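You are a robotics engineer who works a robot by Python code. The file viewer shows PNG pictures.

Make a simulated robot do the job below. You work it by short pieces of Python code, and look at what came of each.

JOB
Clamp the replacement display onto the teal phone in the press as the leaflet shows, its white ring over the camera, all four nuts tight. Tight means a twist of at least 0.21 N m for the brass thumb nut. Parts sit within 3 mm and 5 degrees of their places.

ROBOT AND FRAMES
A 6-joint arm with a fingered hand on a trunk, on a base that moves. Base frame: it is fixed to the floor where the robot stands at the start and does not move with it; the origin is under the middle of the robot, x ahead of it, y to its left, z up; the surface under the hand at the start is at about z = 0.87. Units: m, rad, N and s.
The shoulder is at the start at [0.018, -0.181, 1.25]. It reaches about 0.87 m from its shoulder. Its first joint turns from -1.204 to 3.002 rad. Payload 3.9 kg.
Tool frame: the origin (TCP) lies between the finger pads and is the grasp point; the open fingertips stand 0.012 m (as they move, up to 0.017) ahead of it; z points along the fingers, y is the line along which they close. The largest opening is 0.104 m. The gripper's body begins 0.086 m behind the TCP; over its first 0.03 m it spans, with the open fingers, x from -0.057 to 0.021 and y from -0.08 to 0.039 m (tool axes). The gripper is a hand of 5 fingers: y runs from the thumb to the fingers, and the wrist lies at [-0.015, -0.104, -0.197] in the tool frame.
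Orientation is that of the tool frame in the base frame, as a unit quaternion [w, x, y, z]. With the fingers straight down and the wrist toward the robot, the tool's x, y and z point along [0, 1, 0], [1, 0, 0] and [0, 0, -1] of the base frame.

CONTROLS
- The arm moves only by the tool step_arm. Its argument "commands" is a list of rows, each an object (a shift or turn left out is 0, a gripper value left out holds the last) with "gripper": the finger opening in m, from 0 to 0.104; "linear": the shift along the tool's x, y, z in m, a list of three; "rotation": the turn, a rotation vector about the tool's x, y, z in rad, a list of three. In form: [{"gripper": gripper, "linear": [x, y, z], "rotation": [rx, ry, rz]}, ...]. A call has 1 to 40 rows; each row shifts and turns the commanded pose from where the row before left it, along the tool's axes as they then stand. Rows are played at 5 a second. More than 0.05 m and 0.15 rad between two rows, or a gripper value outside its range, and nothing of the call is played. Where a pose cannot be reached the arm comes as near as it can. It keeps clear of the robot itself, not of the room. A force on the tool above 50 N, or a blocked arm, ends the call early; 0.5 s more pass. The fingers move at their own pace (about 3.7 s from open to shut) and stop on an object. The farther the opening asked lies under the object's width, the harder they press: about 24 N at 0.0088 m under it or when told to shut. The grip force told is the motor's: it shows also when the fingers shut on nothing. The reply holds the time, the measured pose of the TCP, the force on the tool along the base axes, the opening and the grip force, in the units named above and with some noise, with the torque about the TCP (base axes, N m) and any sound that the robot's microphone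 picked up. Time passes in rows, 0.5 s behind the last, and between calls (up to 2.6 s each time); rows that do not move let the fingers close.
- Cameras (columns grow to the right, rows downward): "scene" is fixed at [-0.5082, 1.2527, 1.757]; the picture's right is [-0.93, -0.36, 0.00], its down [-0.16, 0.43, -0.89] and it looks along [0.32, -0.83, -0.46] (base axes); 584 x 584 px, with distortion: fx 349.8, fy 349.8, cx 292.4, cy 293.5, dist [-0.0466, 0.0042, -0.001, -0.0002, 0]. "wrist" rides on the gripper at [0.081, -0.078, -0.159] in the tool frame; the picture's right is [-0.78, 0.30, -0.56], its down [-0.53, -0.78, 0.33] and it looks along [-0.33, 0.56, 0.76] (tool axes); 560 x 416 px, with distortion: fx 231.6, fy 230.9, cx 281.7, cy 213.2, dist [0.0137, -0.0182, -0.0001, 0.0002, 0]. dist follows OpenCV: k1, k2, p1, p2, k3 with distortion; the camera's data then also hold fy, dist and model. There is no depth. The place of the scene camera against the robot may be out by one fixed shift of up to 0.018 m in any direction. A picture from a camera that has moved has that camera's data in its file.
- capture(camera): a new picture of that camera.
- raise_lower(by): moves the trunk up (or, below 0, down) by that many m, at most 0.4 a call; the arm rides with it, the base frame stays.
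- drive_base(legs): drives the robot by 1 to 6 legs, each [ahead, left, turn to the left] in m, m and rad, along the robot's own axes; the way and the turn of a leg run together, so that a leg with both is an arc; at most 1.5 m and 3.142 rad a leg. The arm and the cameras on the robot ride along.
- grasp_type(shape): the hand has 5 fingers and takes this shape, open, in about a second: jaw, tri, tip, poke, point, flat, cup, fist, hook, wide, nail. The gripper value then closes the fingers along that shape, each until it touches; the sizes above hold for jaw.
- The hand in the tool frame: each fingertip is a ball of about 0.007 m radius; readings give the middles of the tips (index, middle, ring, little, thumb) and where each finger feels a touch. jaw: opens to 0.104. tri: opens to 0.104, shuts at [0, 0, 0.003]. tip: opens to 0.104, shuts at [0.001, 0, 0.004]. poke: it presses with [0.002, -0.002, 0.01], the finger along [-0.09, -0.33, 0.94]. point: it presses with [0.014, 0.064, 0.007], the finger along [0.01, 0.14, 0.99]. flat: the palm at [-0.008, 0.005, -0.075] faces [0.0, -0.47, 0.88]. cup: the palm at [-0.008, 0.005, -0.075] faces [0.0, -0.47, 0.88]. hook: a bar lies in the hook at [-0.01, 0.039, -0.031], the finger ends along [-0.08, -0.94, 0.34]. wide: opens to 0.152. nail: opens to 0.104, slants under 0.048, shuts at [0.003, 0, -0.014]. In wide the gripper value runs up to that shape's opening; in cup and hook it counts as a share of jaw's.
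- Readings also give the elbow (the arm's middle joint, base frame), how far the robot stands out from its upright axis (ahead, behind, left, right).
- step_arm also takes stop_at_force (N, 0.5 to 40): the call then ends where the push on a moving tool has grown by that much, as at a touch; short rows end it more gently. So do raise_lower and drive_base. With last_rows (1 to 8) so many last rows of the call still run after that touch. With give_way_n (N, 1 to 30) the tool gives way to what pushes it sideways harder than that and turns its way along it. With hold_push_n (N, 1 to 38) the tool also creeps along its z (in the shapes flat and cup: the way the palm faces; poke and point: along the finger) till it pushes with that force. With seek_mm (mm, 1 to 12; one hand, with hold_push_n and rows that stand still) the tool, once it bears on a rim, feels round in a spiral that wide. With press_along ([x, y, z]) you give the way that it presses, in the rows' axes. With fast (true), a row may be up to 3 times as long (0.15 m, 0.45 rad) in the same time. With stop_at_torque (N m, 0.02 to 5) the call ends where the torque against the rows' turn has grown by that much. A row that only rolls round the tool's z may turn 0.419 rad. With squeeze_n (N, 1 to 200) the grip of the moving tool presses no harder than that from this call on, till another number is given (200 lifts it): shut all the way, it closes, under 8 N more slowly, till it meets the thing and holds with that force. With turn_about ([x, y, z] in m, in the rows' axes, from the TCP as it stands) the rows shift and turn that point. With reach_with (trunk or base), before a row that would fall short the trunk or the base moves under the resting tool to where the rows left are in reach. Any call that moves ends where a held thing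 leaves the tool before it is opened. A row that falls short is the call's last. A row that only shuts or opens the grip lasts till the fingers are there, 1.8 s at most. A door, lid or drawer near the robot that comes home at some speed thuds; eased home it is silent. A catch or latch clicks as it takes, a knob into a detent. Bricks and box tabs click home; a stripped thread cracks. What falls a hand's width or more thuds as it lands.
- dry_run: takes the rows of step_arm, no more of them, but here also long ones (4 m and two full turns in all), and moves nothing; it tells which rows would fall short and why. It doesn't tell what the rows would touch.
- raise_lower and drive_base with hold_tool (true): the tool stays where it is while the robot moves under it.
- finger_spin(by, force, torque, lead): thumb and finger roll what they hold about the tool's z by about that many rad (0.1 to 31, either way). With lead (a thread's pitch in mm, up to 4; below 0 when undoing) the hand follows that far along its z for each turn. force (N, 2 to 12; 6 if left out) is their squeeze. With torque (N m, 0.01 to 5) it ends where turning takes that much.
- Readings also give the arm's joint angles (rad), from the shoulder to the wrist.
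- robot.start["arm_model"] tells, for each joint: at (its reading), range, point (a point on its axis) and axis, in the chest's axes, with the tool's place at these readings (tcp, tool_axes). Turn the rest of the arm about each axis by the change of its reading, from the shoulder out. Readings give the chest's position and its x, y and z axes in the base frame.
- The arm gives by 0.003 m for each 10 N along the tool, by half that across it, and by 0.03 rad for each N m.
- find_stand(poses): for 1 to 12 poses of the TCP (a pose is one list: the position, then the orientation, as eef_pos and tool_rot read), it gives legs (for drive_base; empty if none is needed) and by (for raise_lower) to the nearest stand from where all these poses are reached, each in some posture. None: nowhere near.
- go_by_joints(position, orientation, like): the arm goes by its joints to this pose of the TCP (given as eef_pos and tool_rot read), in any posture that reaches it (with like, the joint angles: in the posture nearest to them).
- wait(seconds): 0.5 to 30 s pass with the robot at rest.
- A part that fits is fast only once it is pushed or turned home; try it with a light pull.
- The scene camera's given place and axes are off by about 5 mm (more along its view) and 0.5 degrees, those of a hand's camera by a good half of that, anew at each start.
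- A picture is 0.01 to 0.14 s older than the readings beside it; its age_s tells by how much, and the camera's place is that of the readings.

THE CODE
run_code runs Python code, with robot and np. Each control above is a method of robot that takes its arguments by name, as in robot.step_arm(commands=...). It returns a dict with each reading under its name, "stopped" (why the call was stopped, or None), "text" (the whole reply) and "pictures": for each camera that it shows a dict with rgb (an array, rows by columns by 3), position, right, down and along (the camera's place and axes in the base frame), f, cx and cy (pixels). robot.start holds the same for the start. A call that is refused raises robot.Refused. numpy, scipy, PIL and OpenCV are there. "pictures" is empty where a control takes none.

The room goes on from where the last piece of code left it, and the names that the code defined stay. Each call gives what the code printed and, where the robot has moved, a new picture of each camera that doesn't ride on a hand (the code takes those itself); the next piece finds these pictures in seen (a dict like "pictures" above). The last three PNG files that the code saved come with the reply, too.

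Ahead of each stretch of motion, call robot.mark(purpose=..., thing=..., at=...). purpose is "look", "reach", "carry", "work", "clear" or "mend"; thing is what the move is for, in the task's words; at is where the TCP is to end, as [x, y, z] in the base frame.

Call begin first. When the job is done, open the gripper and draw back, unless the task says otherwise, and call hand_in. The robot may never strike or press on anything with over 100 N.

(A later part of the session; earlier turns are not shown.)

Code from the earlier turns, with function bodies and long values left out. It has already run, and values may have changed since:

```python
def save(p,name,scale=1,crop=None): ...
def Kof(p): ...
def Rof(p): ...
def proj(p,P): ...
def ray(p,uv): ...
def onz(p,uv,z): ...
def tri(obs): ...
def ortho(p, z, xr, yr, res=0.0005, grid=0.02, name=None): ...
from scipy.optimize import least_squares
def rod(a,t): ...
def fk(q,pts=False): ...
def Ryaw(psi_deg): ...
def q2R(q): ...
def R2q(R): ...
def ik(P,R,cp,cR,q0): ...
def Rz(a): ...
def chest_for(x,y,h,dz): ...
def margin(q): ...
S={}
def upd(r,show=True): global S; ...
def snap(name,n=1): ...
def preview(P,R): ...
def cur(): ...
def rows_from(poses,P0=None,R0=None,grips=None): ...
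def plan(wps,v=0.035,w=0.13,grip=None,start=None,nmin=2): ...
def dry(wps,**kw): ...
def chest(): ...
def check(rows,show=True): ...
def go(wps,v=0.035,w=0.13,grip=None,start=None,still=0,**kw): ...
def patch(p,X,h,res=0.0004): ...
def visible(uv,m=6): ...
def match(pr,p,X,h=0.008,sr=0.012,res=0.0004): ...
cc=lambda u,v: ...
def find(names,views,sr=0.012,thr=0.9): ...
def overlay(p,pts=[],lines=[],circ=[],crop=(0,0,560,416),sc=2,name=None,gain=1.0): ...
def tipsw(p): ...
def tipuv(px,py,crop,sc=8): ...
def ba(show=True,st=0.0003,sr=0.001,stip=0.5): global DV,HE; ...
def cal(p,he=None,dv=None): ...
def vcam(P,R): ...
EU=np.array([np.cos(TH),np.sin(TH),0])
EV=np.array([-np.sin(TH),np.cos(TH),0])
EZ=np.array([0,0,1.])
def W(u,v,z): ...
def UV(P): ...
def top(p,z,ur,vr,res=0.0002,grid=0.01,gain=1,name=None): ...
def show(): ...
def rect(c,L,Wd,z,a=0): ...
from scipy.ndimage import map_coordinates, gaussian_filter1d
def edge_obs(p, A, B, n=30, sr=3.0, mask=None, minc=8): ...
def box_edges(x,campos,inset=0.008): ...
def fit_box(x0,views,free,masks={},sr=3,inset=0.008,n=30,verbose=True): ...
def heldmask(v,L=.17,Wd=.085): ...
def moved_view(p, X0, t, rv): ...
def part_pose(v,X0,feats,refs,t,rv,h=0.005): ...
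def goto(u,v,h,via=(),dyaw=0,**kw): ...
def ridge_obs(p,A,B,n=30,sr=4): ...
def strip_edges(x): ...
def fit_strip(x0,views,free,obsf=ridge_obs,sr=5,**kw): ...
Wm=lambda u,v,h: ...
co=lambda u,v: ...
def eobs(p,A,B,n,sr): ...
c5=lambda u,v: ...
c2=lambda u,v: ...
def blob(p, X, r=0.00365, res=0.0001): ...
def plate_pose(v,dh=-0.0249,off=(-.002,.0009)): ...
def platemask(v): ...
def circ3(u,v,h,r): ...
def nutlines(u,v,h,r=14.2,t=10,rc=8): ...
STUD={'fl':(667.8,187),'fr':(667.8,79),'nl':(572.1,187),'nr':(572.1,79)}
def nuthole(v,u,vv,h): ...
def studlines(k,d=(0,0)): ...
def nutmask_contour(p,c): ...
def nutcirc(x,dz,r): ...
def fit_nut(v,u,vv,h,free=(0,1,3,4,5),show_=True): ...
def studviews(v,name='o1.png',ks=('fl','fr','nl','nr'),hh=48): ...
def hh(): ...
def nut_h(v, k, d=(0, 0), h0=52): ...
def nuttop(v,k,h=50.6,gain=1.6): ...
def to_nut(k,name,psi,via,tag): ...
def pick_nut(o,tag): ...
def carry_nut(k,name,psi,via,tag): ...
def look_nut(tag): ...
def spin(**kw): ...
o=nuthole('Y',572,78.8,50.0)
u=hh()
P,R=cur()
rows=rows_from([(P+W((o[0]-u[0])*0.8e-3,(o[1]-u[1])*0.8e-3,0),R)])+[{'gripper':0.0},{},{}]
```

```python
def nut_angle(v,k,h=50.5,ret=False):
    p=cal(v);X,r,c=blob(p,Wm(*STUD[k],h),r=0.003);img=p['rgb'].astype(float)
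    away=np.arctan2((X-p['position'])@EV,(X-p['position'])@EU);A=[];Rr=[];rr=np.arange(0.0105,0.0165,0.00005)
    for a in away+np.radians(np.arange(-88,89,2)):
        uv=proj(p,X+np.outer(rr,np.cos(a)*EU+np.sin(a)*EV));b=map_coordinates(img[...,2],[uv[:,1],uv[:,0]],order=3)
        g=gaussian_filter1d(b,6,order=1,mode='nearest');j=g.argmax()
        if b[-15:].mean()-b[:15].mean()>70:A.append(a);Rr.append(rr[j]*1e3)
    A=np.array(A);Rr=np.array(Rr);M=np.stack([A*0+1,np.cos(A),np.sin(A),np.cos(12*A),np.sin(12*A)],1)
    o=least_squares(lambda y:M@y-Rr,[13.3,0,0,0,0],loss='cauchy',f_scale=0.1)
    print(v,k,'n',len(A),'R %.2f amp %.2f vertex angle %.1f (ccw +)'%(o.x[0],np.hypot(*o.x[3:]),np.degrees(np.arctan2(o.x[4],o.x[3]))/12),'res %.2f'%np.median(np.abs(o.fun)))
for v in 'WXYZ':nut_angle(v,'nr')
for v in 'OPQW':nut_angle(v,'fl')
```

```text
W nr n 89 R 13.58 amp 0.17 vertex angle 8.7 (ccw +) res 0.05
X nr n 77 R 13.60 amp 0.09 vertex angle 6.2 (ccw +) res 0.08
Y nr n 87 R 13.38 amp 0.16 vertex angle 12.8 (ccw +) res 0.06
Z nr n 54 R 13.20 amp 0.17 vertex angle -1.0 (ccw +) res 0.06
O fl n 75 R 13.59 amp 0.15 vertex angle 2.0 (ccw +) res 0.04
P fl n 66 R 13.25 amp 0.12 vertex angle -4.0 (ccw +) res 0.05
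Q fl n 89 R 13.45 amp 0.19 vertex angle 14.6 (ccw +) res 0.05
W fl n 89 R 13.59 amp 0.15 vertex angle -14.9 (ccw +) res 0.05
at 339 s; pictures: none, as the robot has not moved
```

```python
upd(robot.step_arm(commands=[{'rotation':[0,0,0.03]} for _ in range(12)],stop_at_torque=0.13));show();print(S['fingertips'])
upd(robot.wait(seconds=0.5))
snap('Z2',6);overlay(cal('Z2'),crop=(210,200,330,320),sc=6,name='n.png');nut_angle('Z2','nr')
save(np.hstack([nuttop(v,'nr') for v in ('Y','Z','Z2')]),'o1.png')
```

```text
t 342.2 pos [0.5529 0.1629 0.9263] yaw 45.0 z [ 0.0008  0.0018 -1.    ] F [-0.7, 4.7, -0.7] T [0.04, 0.01, 0.27] w 0.0191 gf 24.3 stop None
uv [570.9  79.4 926.3] h 49.5 tips [[584.7, 90.1, 45.2], [574.5, 71.5, 109.9], [558.2, 68.9, 47.8]] {'touch': [[-0.0011, 0.0147, 0.0047], None, None, None, [-0.0002, -0.0123, 0.002]]}
[[0.0004, 0.0174, 0.0043], [-0.0084, -0.0017, -0.0604], [-0.0257, -0.0044, -0.0658], [-0.0373, -0.006, -0.0699], [-0.0009, -0.0165, 0.0017]]
t 342.7 pos [0.553  0.1628 0.9265] yaw 45.0 z [ 0.0026  0.0011 -1.    ] F [0.8, 1.6, -0.5] T [0.0, 0.0, 0.3] w 0.0188 gf 24.3 stop None
Z2 nr n 60 R 13.59 amp 0.18 vertex angle 7.3 (ccw +) res 0.08
at 343 s; pictures: scene, n.png, o1.png
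```

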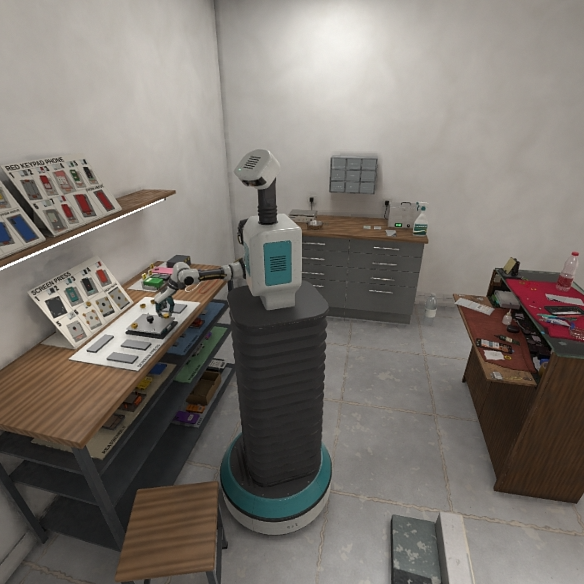

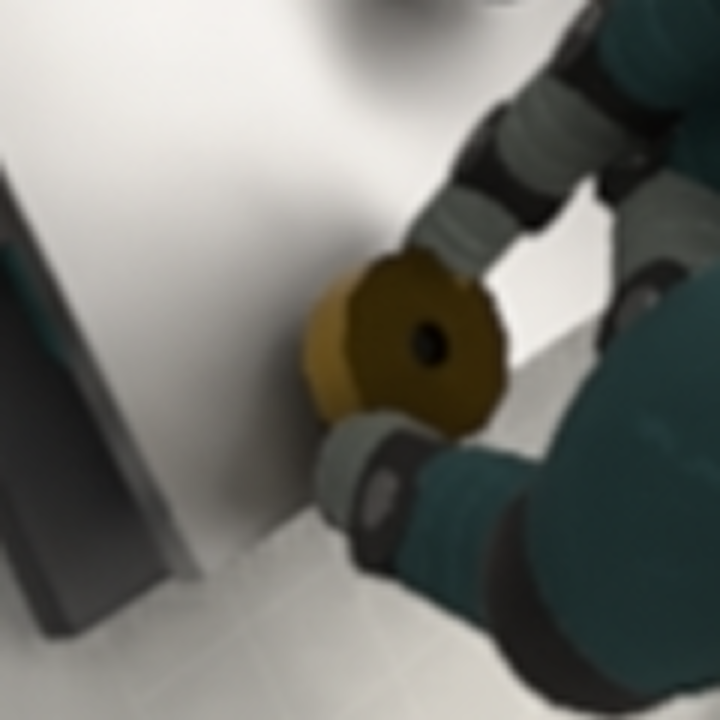

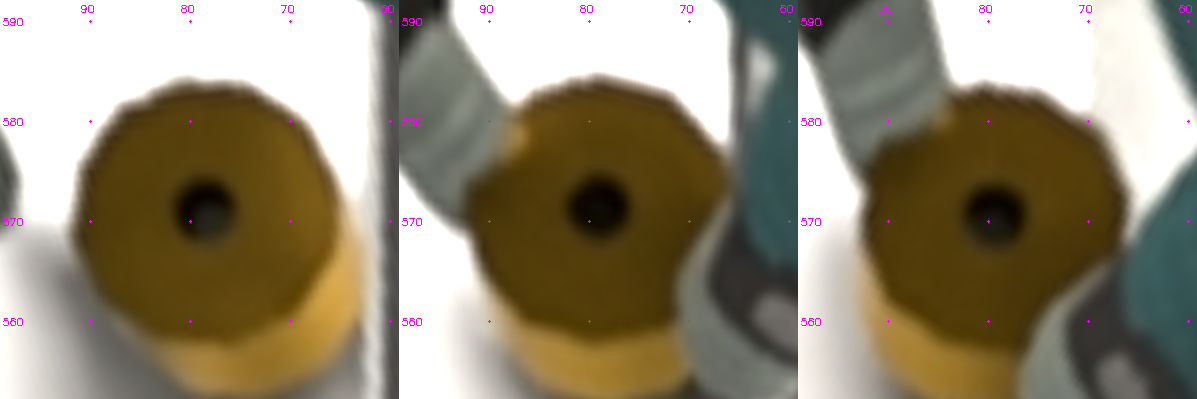

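```python
robot.mark(purpose='clear',thing='second brass thumb nut',at=Wm(*STUD['nr'],50).tolist())
upd(robot.step_arm(commands=[{'gripper':0.042}]));show()
snap('Z3',6);nut_angle('Z3','nr')
assert S['gripper_width']>0.036
o=to_nut('n3','third brass thumb nut',30,[(Wm(680,20,82),37)],'AA')
```

```text
t 344.3 pos [0.5526 0.1607 0.927 ] yaw 44.6 z [ 0.0015  0.0037 -1.    ] F [-0.4, -0.1, 0.1] T [0.0, 0.0, 0.02] w 0.0419 gf 0.0 stop None
uv [570.3  77.3 927. ] h 50.2 tips [[593.5, 93.6, 46.2], [572.2, 68.8, 97.8], [546.7, 59.9, 46.8]] {'mean force': [0.17, 0.78, 0.22]}
Z3 nr n 87 R 13.47 amp 0.15 vertex angle 8.5 (ccw +) res 0.06
t 348.6 pos [0.7724 0.0799 0.9123] yaw 29.6 z [-0.001  -0.0017 -1.    ] F [-0.3, 0.8, 1.0] T [-0.04, -0.01, 0.02] w 0.0419 gf 0.0 stop None
uv [775.7 -35.1 912.3] h 35.5 tips [[802.4, -25.4, 31.4], [775.6, -43.6, 83.1], [748.5, -45.9, 32.3]] {'mean force': [0.23, -0.31, -0.19]}
nut hole [777.3 -34.8] r 3.02 score 0.96 rel tcp [1.6 0.3] tool [-0.3  1.6 19.2]
at 349 s; pictures: scene, n.png
```

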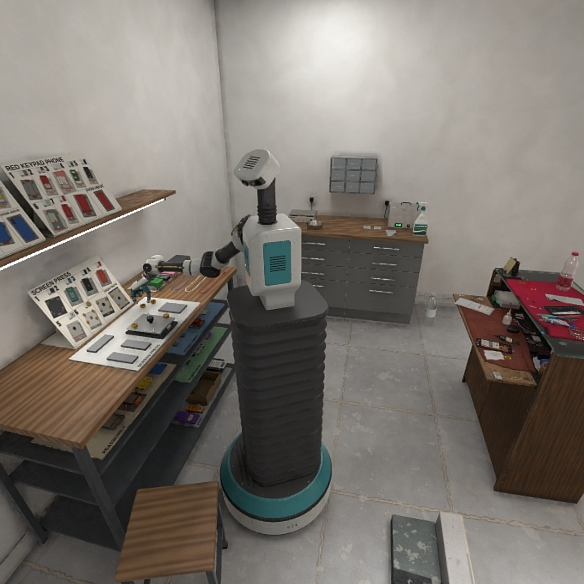

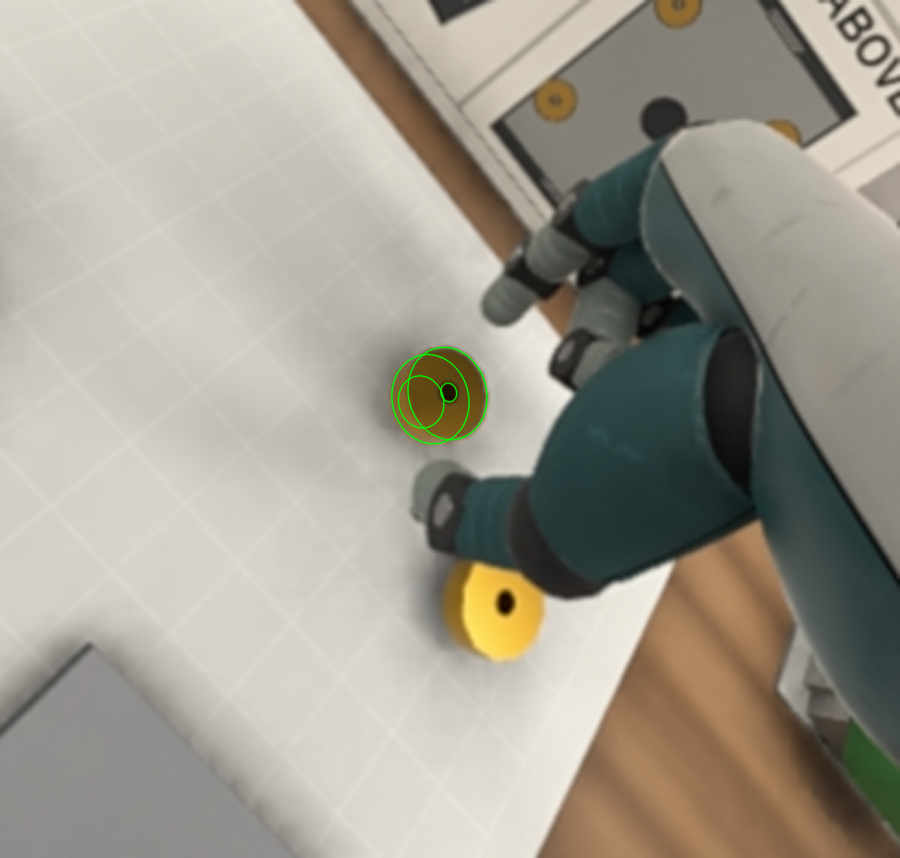

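```python
DH=pick_nut(o,'AB')
carry_nut('nl','third brass thumb nut',80,[(Wm(735,5,84),38),(Wm(625,130,102),66),(Wm(580,180,96),79)],'AC')
```

```text
t 350.1 pos [0.7756 0.0796 0.8935] yaw 29.6 z [-0.001  -0.0017 -1.    ] F [0.4, 0.0, -0.8] T [-0.01, -0.03, 0.03] w 0.0419 gf 0.0 stop None
uv [778.8 -35.9 893.5] h 16.7 tips [[805.5, -26.1, 12.6], [778.7, -44.4, 64.3], [751.6, -46.7, 13.5]] {}
nut hole [778.8 -36.5] r 3.12 score 0.95 rel tcp [ 0.  -0.6] tool [-0.5 -0.2  0.4]
t 351.8 pos [0.7755 0.0796 0.8932] yaw 29.6 z [-0.001  -0.0017 -1.    ] F [-0.5, 0.9, -0.5] T [-0.03, 0.02, -0.01] w 0.0229 gf 7.5 stop None
uv [778.7 -35.9 893.2] h 16.4 tips [[794.7, -29.5, 12.4], [779.2, -44.7, 71.2], [761.0, -42.8, 13.5]] {'mean force': [0.31, -0.09, 0.08], 'touch': [[-0.0009, 0.0124, 0.0037], None, None, None, [0.0003, -0.0138, 0.0037]]}
nut hole [777.9 -36.5] r 3.16 score 0.95 rel tcp [-0.9 -0.6] tool [-0.3 -1.   0.1]
t 357.4 pos [0.5367 0.271  0.9558] yaw 80.4 z [-0.0002 -0.002  -1.    ] F [-0.1, -0.1, -0.9] T [0.0, 0.0, 0.01] w 0.0229 gf 7.8 stop None
uv [570.9 188.7 955.8] h 79.0 tips [[576.0, 205.1, 75.0], [578.7, 184.0, 137.7], [564.9, 170.6, 76.1]] {'mean force': [0.13, 0.1, -0.52], 'touch': [[0.0003, 0.0119, 0.0041], None, None, None, [0.0, -0.0141, 0.0017]]}
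nut hole [572.  187.2] r 3.47 score 0.57 rel tcp [ 1.1 -1.5] tool [-1.6 -1.1  0.1]
at 357 s; pictures: scene, o1.png, n.png
```

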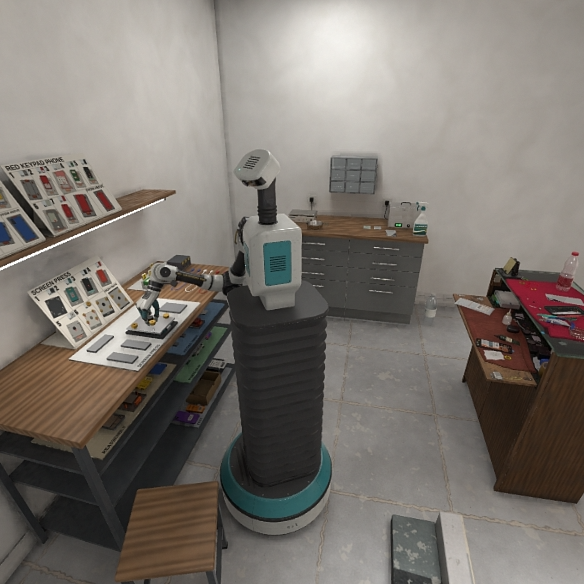

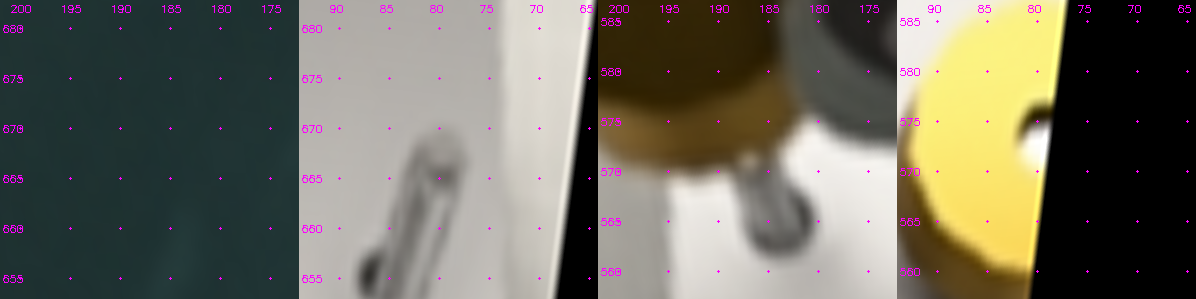

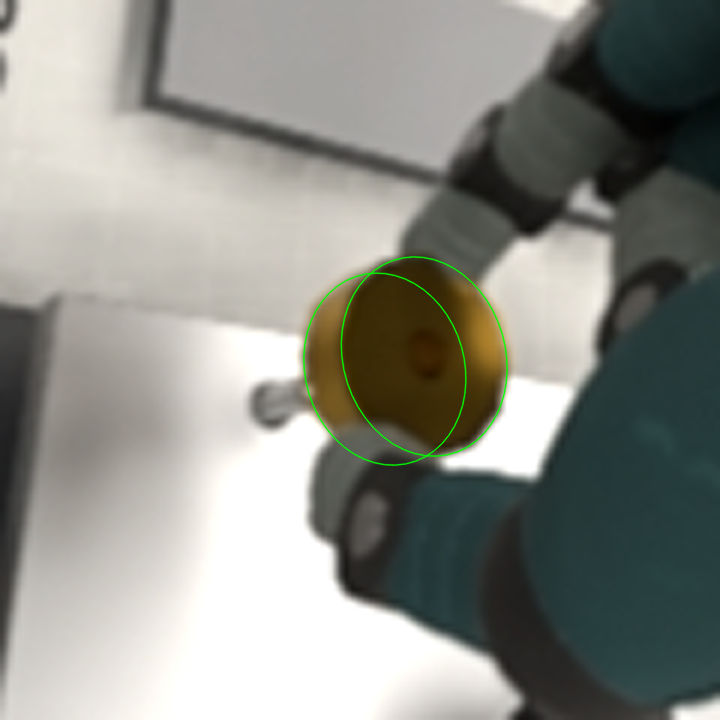

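```python
_nc=nutmask_contour
def nutmask_contour(p,c):
    C=_nc(p,c);a=np.degrees(np.arctan2(C[:,1]-c[1],C[:,0]-c[0]))
    return C[~(((a>62)&(a<140))|((a>-100)&(a<-45)))]
ims=[]
for v,a in(('AB',(777.9,-36.5,16.3)),('AC',(572,187.2,79))):
    x=fit_nut(v,*a)
    ims.append(overlay(cal(v),lines=[nutcirc(x,0,x[5]),nutcirc(x,-.01,x[5])],crop=(240,228,314,302),sc=8,gain=1.4))
save(np.hstack(ims),'n.png')
fit_nut('U',571.6,79.4,68.7);fit_nut('L',667.9,188.6,67.6);
```

```text
AB top [777.8 -36.5  16.3] bottom [777.4 -37.2   0.3] tilt [-2.6  1.7] r,t [13.5 10. ] tool top [-0.2 -1.   0.1] axis [-0.031 -0.042  0.999] rms 0.27
AC top [571.9 187.2  79. ] bottom [572.  186.9  63. ] tilt [-1.1 -0.4] r,t [13.4 10. ] tool top [-1.5 -1.1  0. ] axis [-0.012 -0.014  1.   ] rms 0.32
U top [571.6  79.3  68.7] bottom [571.4  79.4  52.7] tilt [0.4 0.7] r,t [13.4 10. ] tool top [ 0.8 -1.3 -1.3] axis [ 0.016 -0.002  1.   ] rms 0.40
L top [667.7 188.7  67.6] bottom [667.1 188.1  51.6] tilt [-2.1  2.3] r,t [13.4 10. ] tool top [ 1.3  0.8 -1.6] axis [ 0.009 -0.053  0.999] rms 0.66
at 357 s; pictures: n.png
```

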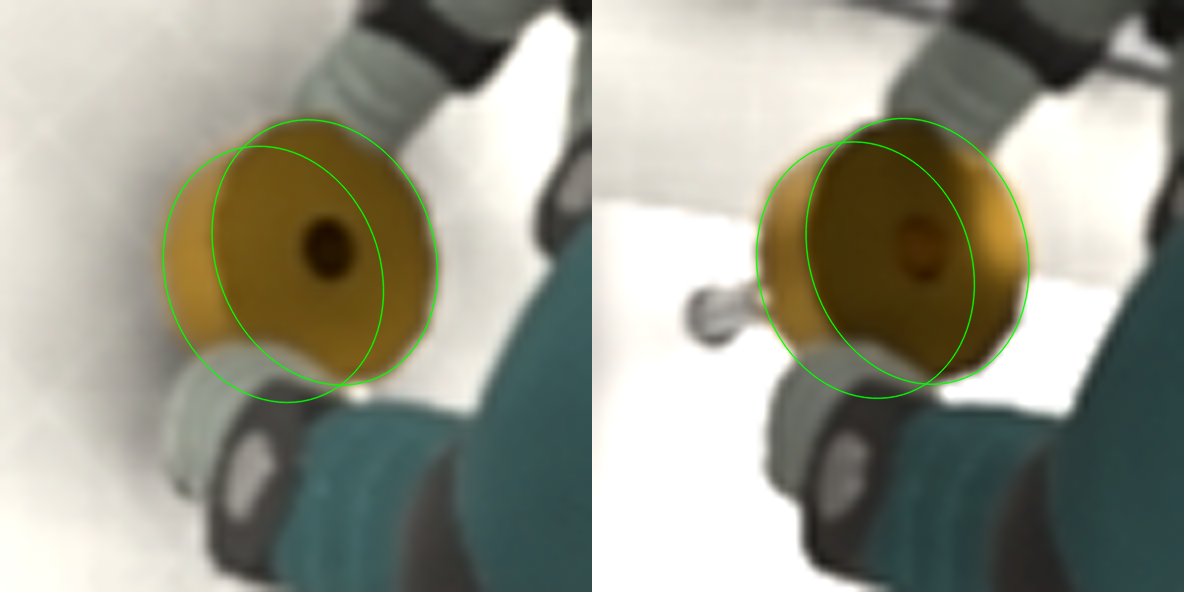

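```python
u=hh();goto(u[0]-0.7,u[1]+0.2,67.5,via=[(u[0]-0.7,u[1]+0.2,75)],sp=0.004,stop_at_force=3,still=1)
o=look_nut('AD');fit_nut('AD',o[0],o[1],hh()[2]+DH);
```

```text
t 358.6 pos [0.5354 0.2701 0.9449] yaw 80.4 z [-0.0002 -0.002  -1.    ] F [-0.1, 0.0, 0.2] T [0.03, 0.01, 0.06] w 0.0229 gf 7.6 stop None
uv [569.4 188.  944.9] h 68.1 tips [[574.6, 204.4, 64.1], [577.3, 183.3, 126.8], [563.5, 169.9, 65.2]] {'touch': [[-0.0001, 0.0117, 0.0031], None, None, None, [-0.001, -0.0141, 0.0032]]}
nut hole [569.  185.9] r 3.33 score 0.76 rel tcp [-0.4 -2.1] tool [-0.2 -2.1  0.1]
AD top [568.7 185.8  68. ] bottom [569.4 185.3  52. ] tilt [-1.9 -2.6] r,t [13.4 10. ] tool top [ 0.  -2.3  0.1] axis [-0.052 -0.015  0.999] rms 0.68
at 359 s; pictures: scene, o1.png, n.png
```

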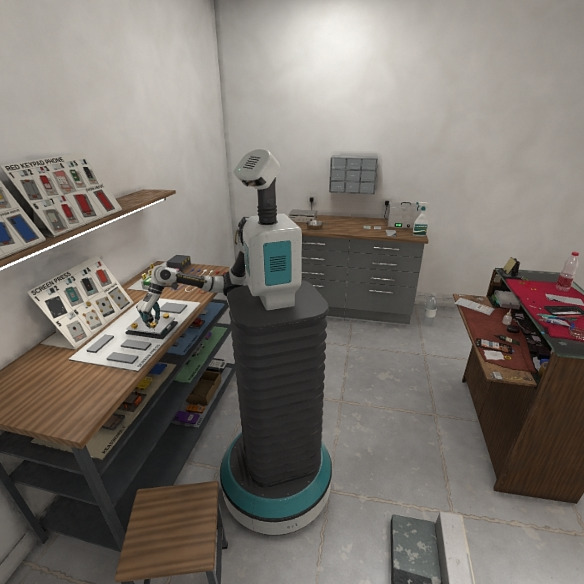

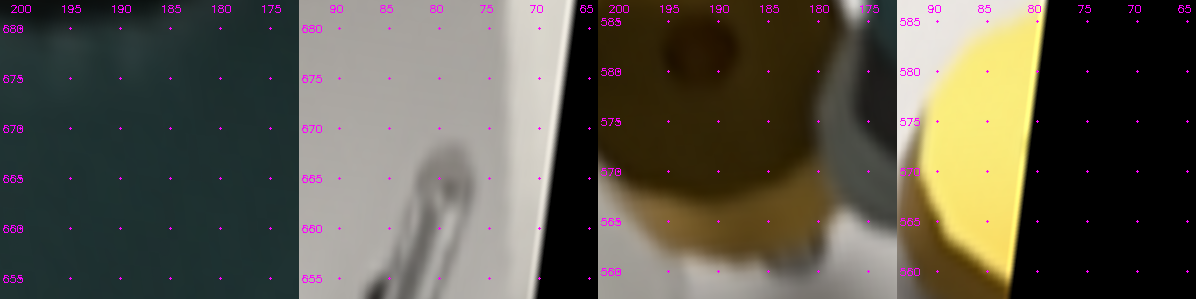

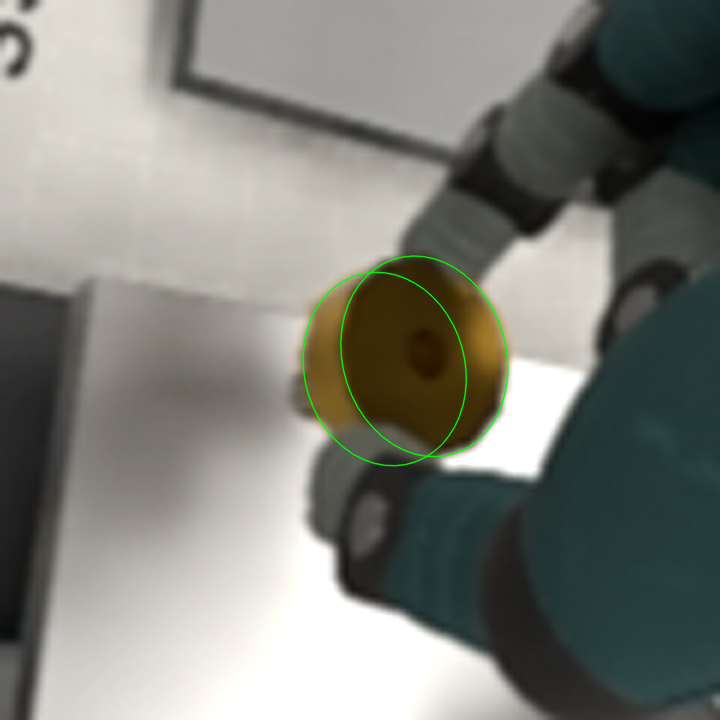

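```python
def shift(v0,v1,pts):
    out=[]
    for a in pts:
        X=Wm(*a)
        if not(visible(proj(cal(v0),X)[0]) and visible(proj(cal(v1),X)[0])):continue
        m,sc=match(cal(v0),cal(v1),X,0.006,0.005)
        if m is not None and sc>0.85:out.append(UV(onz(cal(v1),m,X[2])-X)[:2]*1e3);print(a,np.round(out[-1],1),round(float(sc),2))
    return np.median(out,0)
d=shift('AC','AD',[(535,198.5,34.5),(667.5,79.5,48),(560,252,10),(525,200.5,11.5)])
e=np.array([571.4,186.9])+d-[569.1,185.7];print(e)
assert np.linalg.norm(e)<2
u=hh();goto(u[0]+e[0],u[1]+e[1],53.6,via=[(u[0]+e[0],u[1]+e[1],u[2]-1.2)],sp=0.0018,stop_at_force=2.5,still=3)
o=look_nut('AE');nut_h('AE','nl',(-.5,0),54)
```

```text
(535, 198.5, 34.5) [-1.7 -1.5] 0.99
(667.5, 79.5, 48) [-1.1 -1. ] 0.95
(560, 252, 10) [-1.5 -0.8] 0.99
(525, 200.5, 11.5) [-1.5 -0.9] 1.0
[0.7772 0.2201]
t 361.4 pos [0.5375 0.2705 0.9309] yaw 80.2 z [-0.0002 -0.002  -1.    ] F [1.2, -1.1, -1.6] T [0.01, 0.0, -0.01] w 0.0229 gf 8.1 stop None
uv [571.6 188.1 930.9] h 54.1 tips [[576.8, 204.5, 50.1], [579.4, 183.4, 112.8], [566.1, 169.3, 51.6]] {'mean force': [0.89, -0.61, -0.54], 'touch': [[0.0002, 0.0117, 0.0039], None, None, None, [-0.0011, -0.0139, 0.0018]]}
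nut hole [572.5 187. ] r 3.01 score 0.96 rel tcp [ 0.9 -1.1] tool [-1.2 -0.8  0.1]
AE nl top h 55.1 miss 0.4 score 0.98
at 361 s; pictures: scene, o1.png, n.png
```

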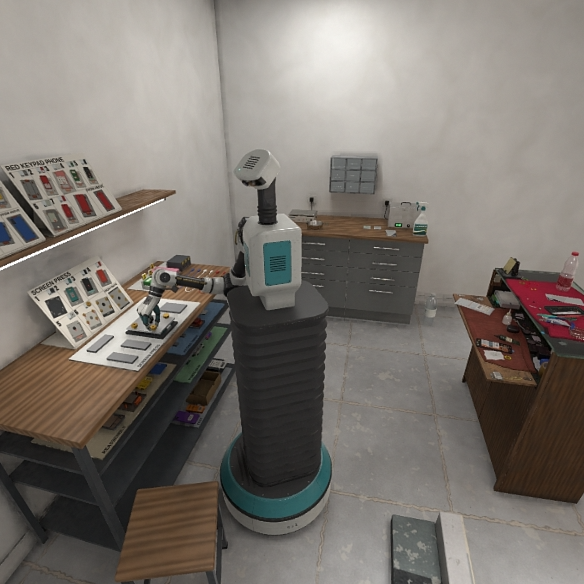

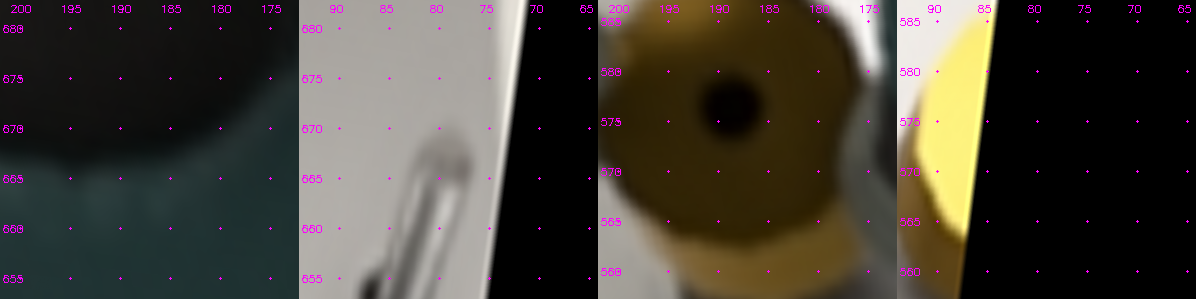

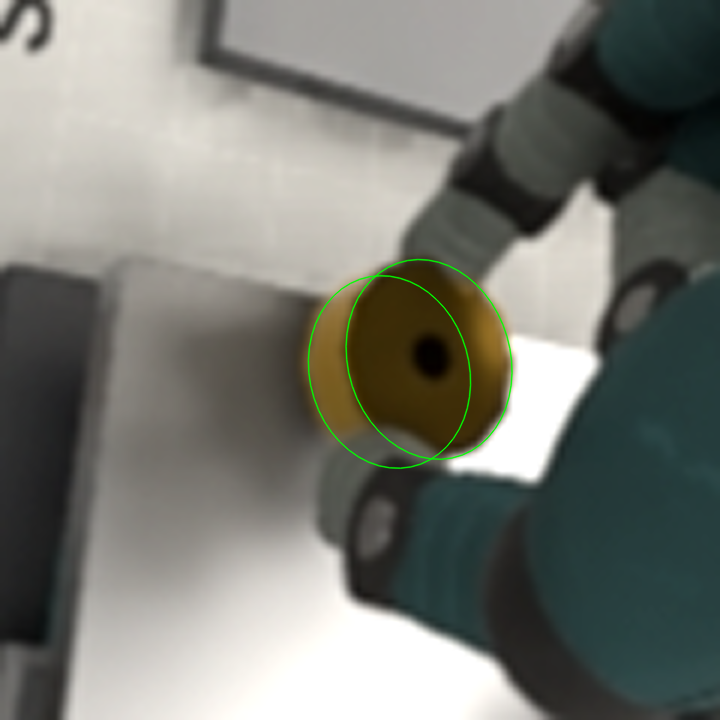

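```python
u=hh();goto(u[0]+0.5,u[1]-0.7,u[2]-1.4,sp=0.0015,stop_at_force=2.5,still=3)
robot.mark(purpose='work',thing='third brass thumb nut',at=Wm(*STUD['nl'],50).tolist())
spin(by=20,force=6,lead=0.8)
snap('AF',8);nut_h('AF','nl',(-.5,0),51);nut_angle('AF','nl');o=nuthole('AF',571.6,187,50.6)
overlay(cal('AF'),crop=(210,200,330,320),sc=6,name='n.png');
```

```text
t 362.8 pos [0.5379 0.27   0.9305] yaw 80.4 z [ 0.0018 -0.0022 -1.    ] F [1.5, 0.5, 0.5] T [0.0, 0.02, 0.04] w 0.023 gf 8.2 stop None
uv [571.9 187.5 930.5] h 53.7 tips [[577.1, 203.9, 49.7], [579.6, 182.9, 112.4], [566.1, 169.6, 51.4]] {'mean force': [1.18, 0.13, 0.75], 'touch': [[-0.0003, 0.0124, 0.004], None, None, None, [-0.0003, -0.0117, 0.0022]]}
t 420.2 pos [0.5364 0.2702 0.9277] yaw 80.4 z [-0.0002 -0.002  -1.    ] F [0.4, 1.3, 0.6] T [-0.03, 0.01, 0.0] w 0.0286 gf 0.1 stop None
uv [570.4 187.9 927.7] h 50.9 tips [[569.4, 209.9, 46.7], [578.1, 183.1, 103.4], [569.7, 165.9, 48.1]] {}
fingers rolled: 20.106
strokes: 29
AF nl top h 50.3 miss 0.2 score 0.93
AF nl n 74 R 13.39 amp 0.18 vertex angle -9.6 (ccw +) res 0.04
nut hole [571.3 187.1] r 3.16 score 0.92 rel tcp [ 0.9 -0.9] tool [-1.1 -0.5  0.3]
at 420 s; pictures: scene, n.png
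```

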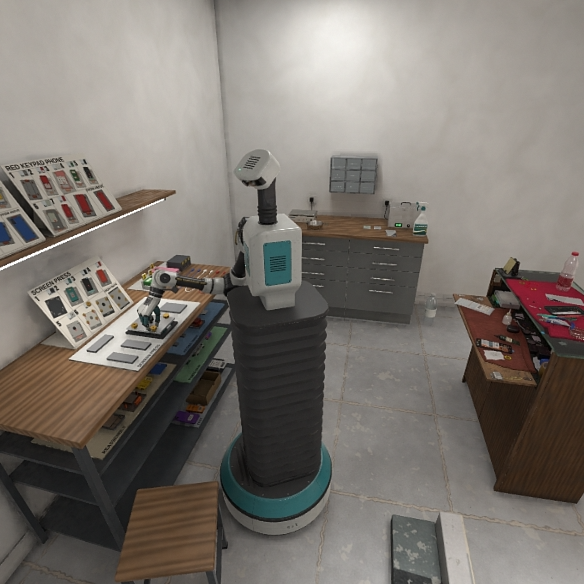

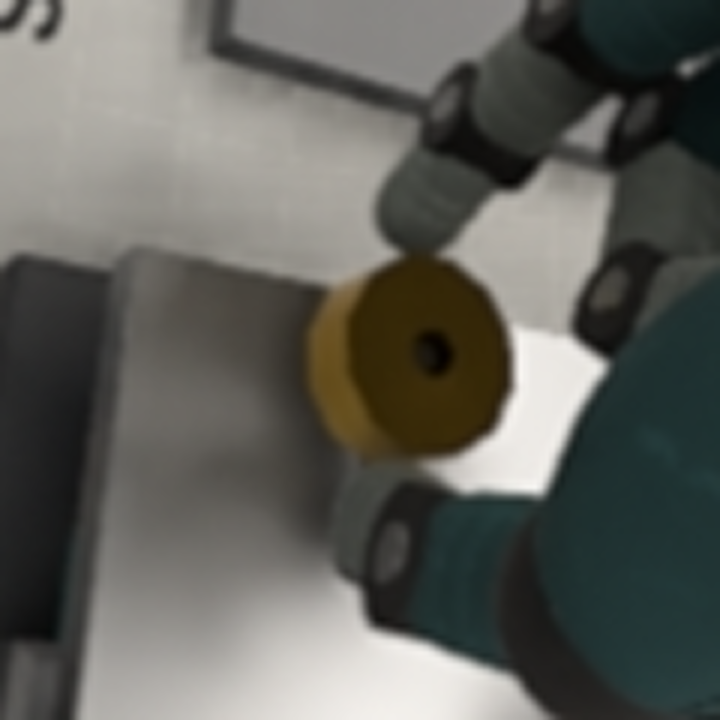

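```python
def grip_hard():
    upd(robot.step_arm(commands=[{'gripper':0.0},{},{}],squeeze_n=200));show();print(S['fingertips'])
    assert S['touch'][0] and S['touch'][4] and S['gripper_width']>0.016
def twist(n,lim,step=0.05):
    rows=[{'rotation':[0,0,step]} for _ in range(n)]
    d=robot.dry_run(commands=rows)['text'];assert 'would fall short: row' not in d,d
    upd(robot.step_arm(commands=rows,stop_at_torque=lim));show()
u=hh();goto(u[0]+0.7,u[1]-0.7,49.4,dyaw=28,grip=0.036,still=1)
snap('AG',6);o=nuthole('AG',571.6,187,50.3);nut_angle('AG','nl')
```

```text
t 421.6 pos [0.5371 0.2692 0.9246] yaw 108.4 z [ 0.002   0.0003 -1.    ] F [0.3, -0.4, -1.2] T [0.0, -0.04, 0.0] w 0.0368 gf 0.0 stop None
uv [571.  186.9 924.6] h 47.8 tips [[565.3, 211.7, 44.6], [579.7, 185.0, 95.2], [575.5, 160.6, 44.3]] {}
nut hole [571.1 185.9] r 3.15 score 0.86 rel tcp [ 0.1 -1. ] tool [ 0.  -1.  -2.5]
AG nl n 77 R 13.43 amp 0.14 vertex angle -9.3 (ccw +) res 0.05
at 422 s; pictures: scene
```

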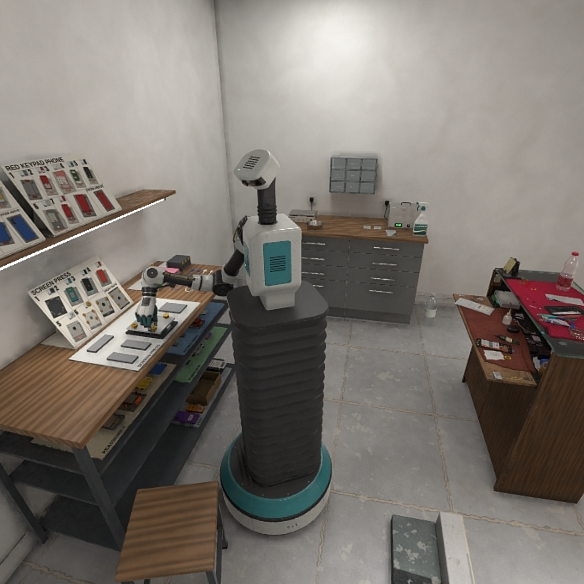

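```python
def grip_hard(d=(0,0,0)):
    P,R=cur()
    upd(robot.step_arm(commands=rows_from([(P+W(*(np.array(d)/1e3)),R)])+[{'gripper':0.0},{}],squeeze_n=200));show()
    assert S['touch'][0] and S['touch'][4] and S['gripper_width']>0.016
grip_hard((0,-0.3,1.0))
twist(18,0.3)
snap('AH',6);nut_angle('AH','nl');overlay(cal('AH'),crop=(210,200,330,320),sc=5,name='n.png');
```

```text
t 423.5 pos [0.5391 0.2702 0.925 ] yaw 108.2 z [-0.0006  0.004  -1.    ] F [0.1, -0.4, -1.0] T [0.04, 0.05, -0.01] w 0.0199 gf 23.8 stop None
uv [573.1 187.5 925. ] h 48.2 tips [[570.8, 204.3, 44.1], [582.6, 186.8, 103.3], [574.7, 171.1, 46.0]] {'mean force': [-0.11, 0.29, -0.24], 'touch': [[0.0012, 0.0136, 0.0037], None, None, None, [0.0007, -0.0133, 0.0033]]}
t 427.6 pos [0.539  0.2677 0.9258] yaw 56.9 z [-0.0019  0.0006 -1.    ] F [0.9, 0.4, 0.0] T [0.05, -0.01, 0.04] w 0.0192 gf 24.1 stop None
uv [572.6 185.1 925.8] h 49.0 tips [[583.2, 198.5, 46.1], [577.0, 177.9, 107.6], [561.0, 171.9, 46.1]] {'touch': [[0.001, 0.0128, 0.0045], None, None, None, [-0.001, -0.0133, 0.0033]]}
AH nl n 69 R 13.45 amp 0.15 vertex angle 4.0 (ccw +) res 0.06
at 428 s; pictures: scene, n.png
```

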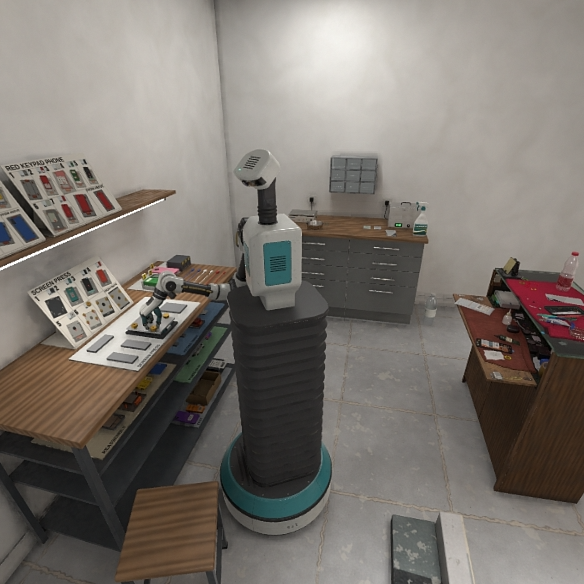

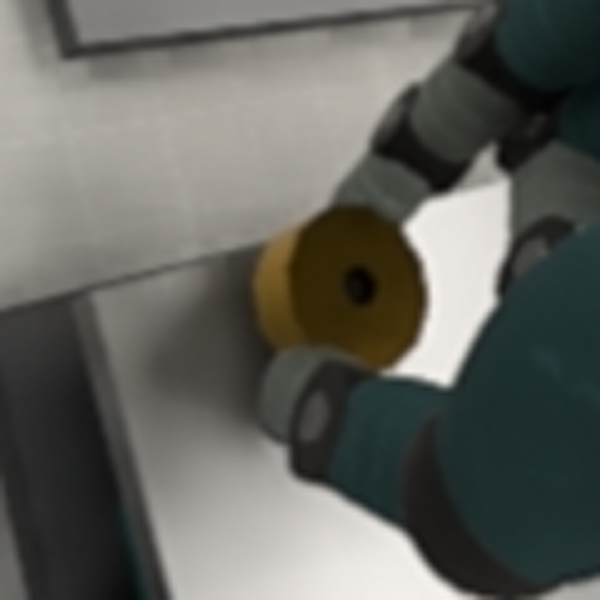

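```python
check([{'rotation':[0,0,0.1]} for _ in range(18)])
twist(24,0.27)
snap('AI',6);nut_angle('AI','nl');overlay(cal('AI'),crop=(210,200,330,320),sc=5,name='n.png');
```

```text
[0.63 0.62 0.62 0.57 0.53 0.5  0.46 0.42 0.39 0.37 0.34 0.32 0.31 0.29 0.28 0.28 0.27 0.27] [ 0.33 -0.13  0.    1.45 -0.78 -1.69  1.37]
t 432.8 pos [0.5386 0.268  0.9256] yaw -11.8 z [-0.0034 -0.0053 -1.    ] F [-2.1, 0.3, -0.2] T [-0.02, -0.02, 0.1] w 0.0192 gf 23.5 stop None
uv [572.3 185.4 925.6] h 48.8 tips [[588.6, 180.5, 45.9], [567.5, 179.2, 107.5], [555.7, 191.6, 46.0]] {'touch': [[0.0013, 0.0126, 0.0034], None, None, None, [-0.0003, -0.0129, 0.0029]]}
AI nl n 69 R 13.61 amp 0.14 vertex angle 0.0 (ccw +) res 0.06
at 433 s; pictures: scene, n.png
```

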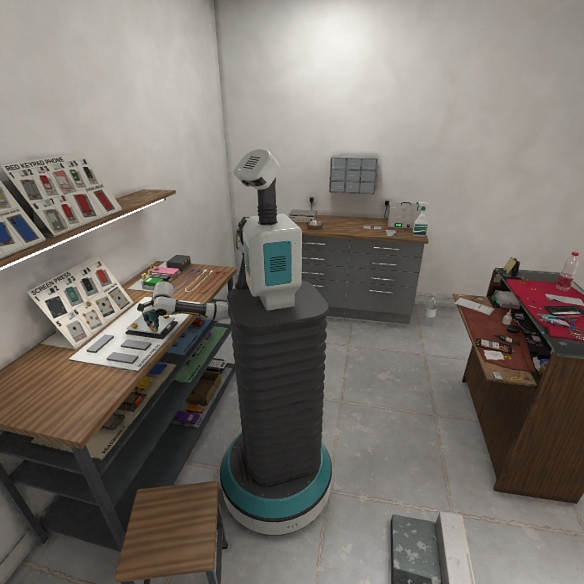

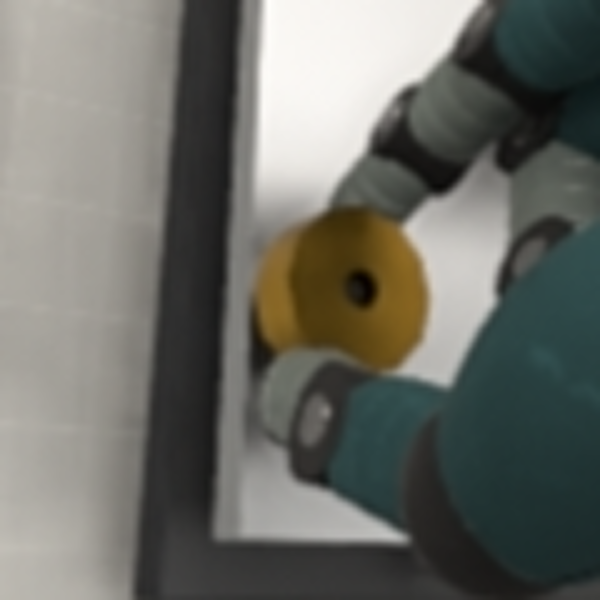

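```python
check([{'rotation':[0,0,0.1]} for _ in range(16)])
twist(18,0.22)
snap('AJ',6);nut_angle('AJ','nl');overlay(cal('AJ'),crop=(210,200,330,320),sc=5,name='n.png');
```

```text
[ 0.31  0.29  0.28  0.28  0.27  0.27  0.26  0.21  0.16  0.11  0.07  0.02 -0.05 -0.14 -0.23 -0.3 ] [ 0.7  -0.07  0.    0.81 -0.52 -2.01  2.4 ]
t 436.7 pos [0.5391 0.2681 0.9256] yaw -62.8 z [-0.0034 -0.0029 -1.    ] F [-2.1, 1.4, -0.1] T [0.0, -0.02, 0.22] w 0.0185 gf 24.4 stop None
uv [572.8 185.5 925.6] h 48.8 tips [[578.1, 169.8, 44.2], [564.7, 185.4, 107.4], [567.1, 202.2, 46.0]] {'touch': [[0.0002, 0.012, 0.004], None, None, None, [0.0012, -0.0133, 0.002]]}
AJ nl n 76 R 13.43 amp 0.17 vertex angle 13.2 (ccw +) res 0.05
at 437 s; pictures: scene, n.png
```

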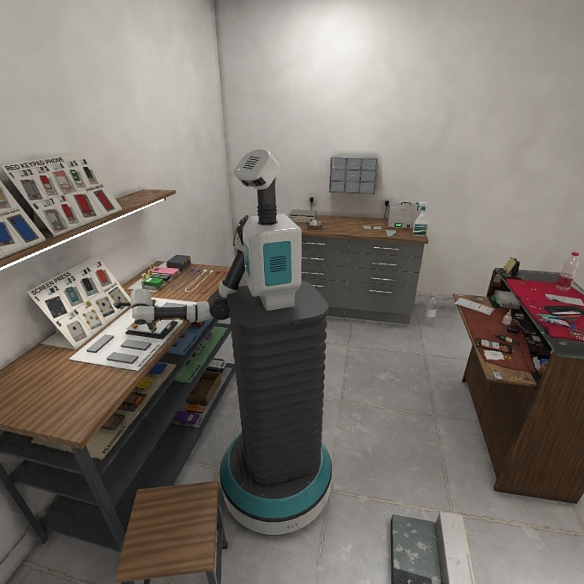

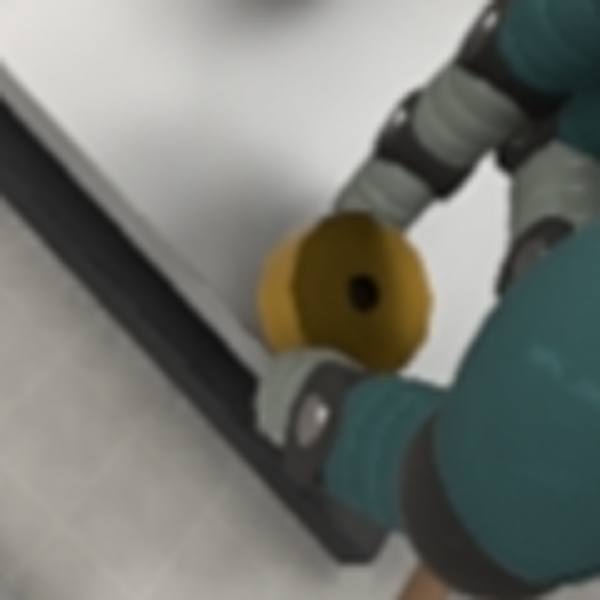

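```python
P,R=cur()
rows=[{'gripper':0.038}]+plan([(Wm(572.4,185.8,49.0),R@rod(EZ,-np.radians(110)))],w=0.14)
assert 'would fall short: row' not in robot.dry_run(commands=rows)['text']
upd(robot.step_arm(commands=rows+[{}]));show()
snap('AK',6);o=nuthole('AK',571.6,187,50.2);nut_angle('AK','nl')
e=o-hh()[:2];assert np.linalg.norm(e)<3
grip_hard((e[0]*0.6,e[1]*0.6,0.6*(49-hh()[2])))
twist(13,0.33)
upd(robot.wait(seconds=0.5))
snap('AL',6);nut_angle('AL','nl');overlay(cal('AL'),crop=(210,200,330,320),sc=5,name='n.png');
```

```text
t 440.9 pos [0.5382 0.2686 0.927 ] yaw 46.5 z [ 0.0007 -0.0089 -1.    ] F [0.1, 1.5, -0.1] T [0.04, 0.02, 0.02] w 0.0398 gf 0.1 stop None
uv [572.  186.1 927. ] h 50.2 tips [[592.5, 202.1, 46.0], [573.4, 177.7, 98.0], [550.5, 168.9, 46.9]] {}
nut hole [571.2 187. ] r 3.31 score 0.80 rel tcp [-0.8  0.9] tool [ 1.2 -0.1 -0. ]
AK nl n 82 R 13.34 amp 0.18 vertex angle 13.4 (ccw +) res 0.05
t 443.0 pos [0.537  0.2686 0.925 ] yaw 46.2 z [ 0.0015 -0.0071 -1.    ] F [0.5, -0.9, 0.2] T [0.02, 0.01, -0.08] w 0.0213 gf 24.2 stop None
uv [570.8 186.3 925. ] h 48.2 tips [[584.5, 196.0, 43.8], [573.4, 178.4, 103.1], [555.0, 177.1, 45.1]] {'mean force': [1.57, 0.21, 0.13], 'touch': [[0.0006, 0.0135, 0.0046], None, None, None, [0.0002, -0.0135, 0.002]]}
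t 447.2 pos [0.5372 0.2684 0.9247] yaw 9.7 z [ 0.0002 -0.0028 -1.    ] F [1.8, -1.1, 1.3] T [0.0, -0.06, 0.26] w 0.0196 gf 23.9 stop None
uv [571.  186.  924.7] h 47.9 tips [[587.3, 188.3, 43.9], [568.9, 178.4, 107.2], [553.0, 186.0, 46.5]] {'touch': [[0.0017, 0.013, 0.0035], None, None, None, [0.0011, -0.0129, 0.0021]]}
t 447.7 pos [0.5372 0.2684 0.9247] yaw 9.7 z [ 0.0002 -0.0028 -1.    ] F [1.7, -1.5, 0.8] T [0.04, -0.04, 0.21] w 0.0196 gf 23.9 stop None
AL nl n 70 R 13.51 amp 0.18 vertex angle 2.1 (ccw +) res 0.06
at 448 s; pictures: scene, n.png
```

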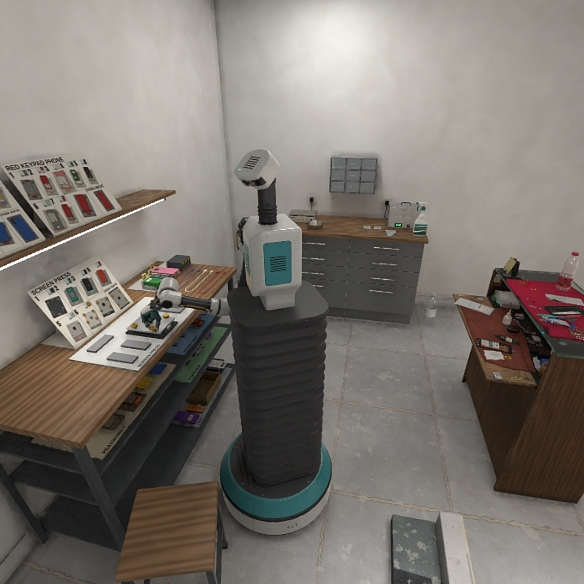

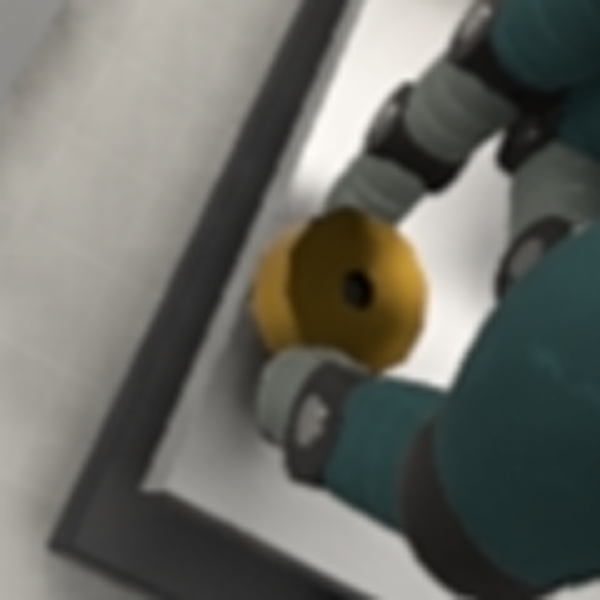

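```python
twist(9,0.13)
upd(robot.wait(seconds=0.5))
snap('AM',6);nut_angle('AM','nl');overlay(cal('AM'),crop=(210,200,330,320),sc=5,name='n.png');
```

```text
t 450.3 pos [0.5382 0.2707 0.925 ] yaw -15.7 z [ 0.002  0.004 -1.   ] F [0.3, 1.6, 1.5] T [0.0, -0.01, 0.33] w 0.0193 gf 24.2 stop None
uv [572.3 188.2 925. ] h 48.2 tips [[587.0, 181.3, 44.5], [566.3, 181.6, 107.1], [556.3, 197.5, 44.7]] {'touch': [[-0.0017, 0.0129, 0.0039], None, None, None, [0.0016, -0.0134, 0.003]]}
t 450.8 pos [0.5382 0.2706 0.9249] yaw -15.7 z [ 0.0016  0.0012 -1.    ] F [-0.1, 3.6, 1.3] T [0.02, -0.04, 0.33] w 0.0193 gf 24.0 stop None
AM nl n 62 R 13.52 amp 0.12 vertex angle 4.1 (ccw +) res 0.05
at 451 s; pictures: scene, n.png
```

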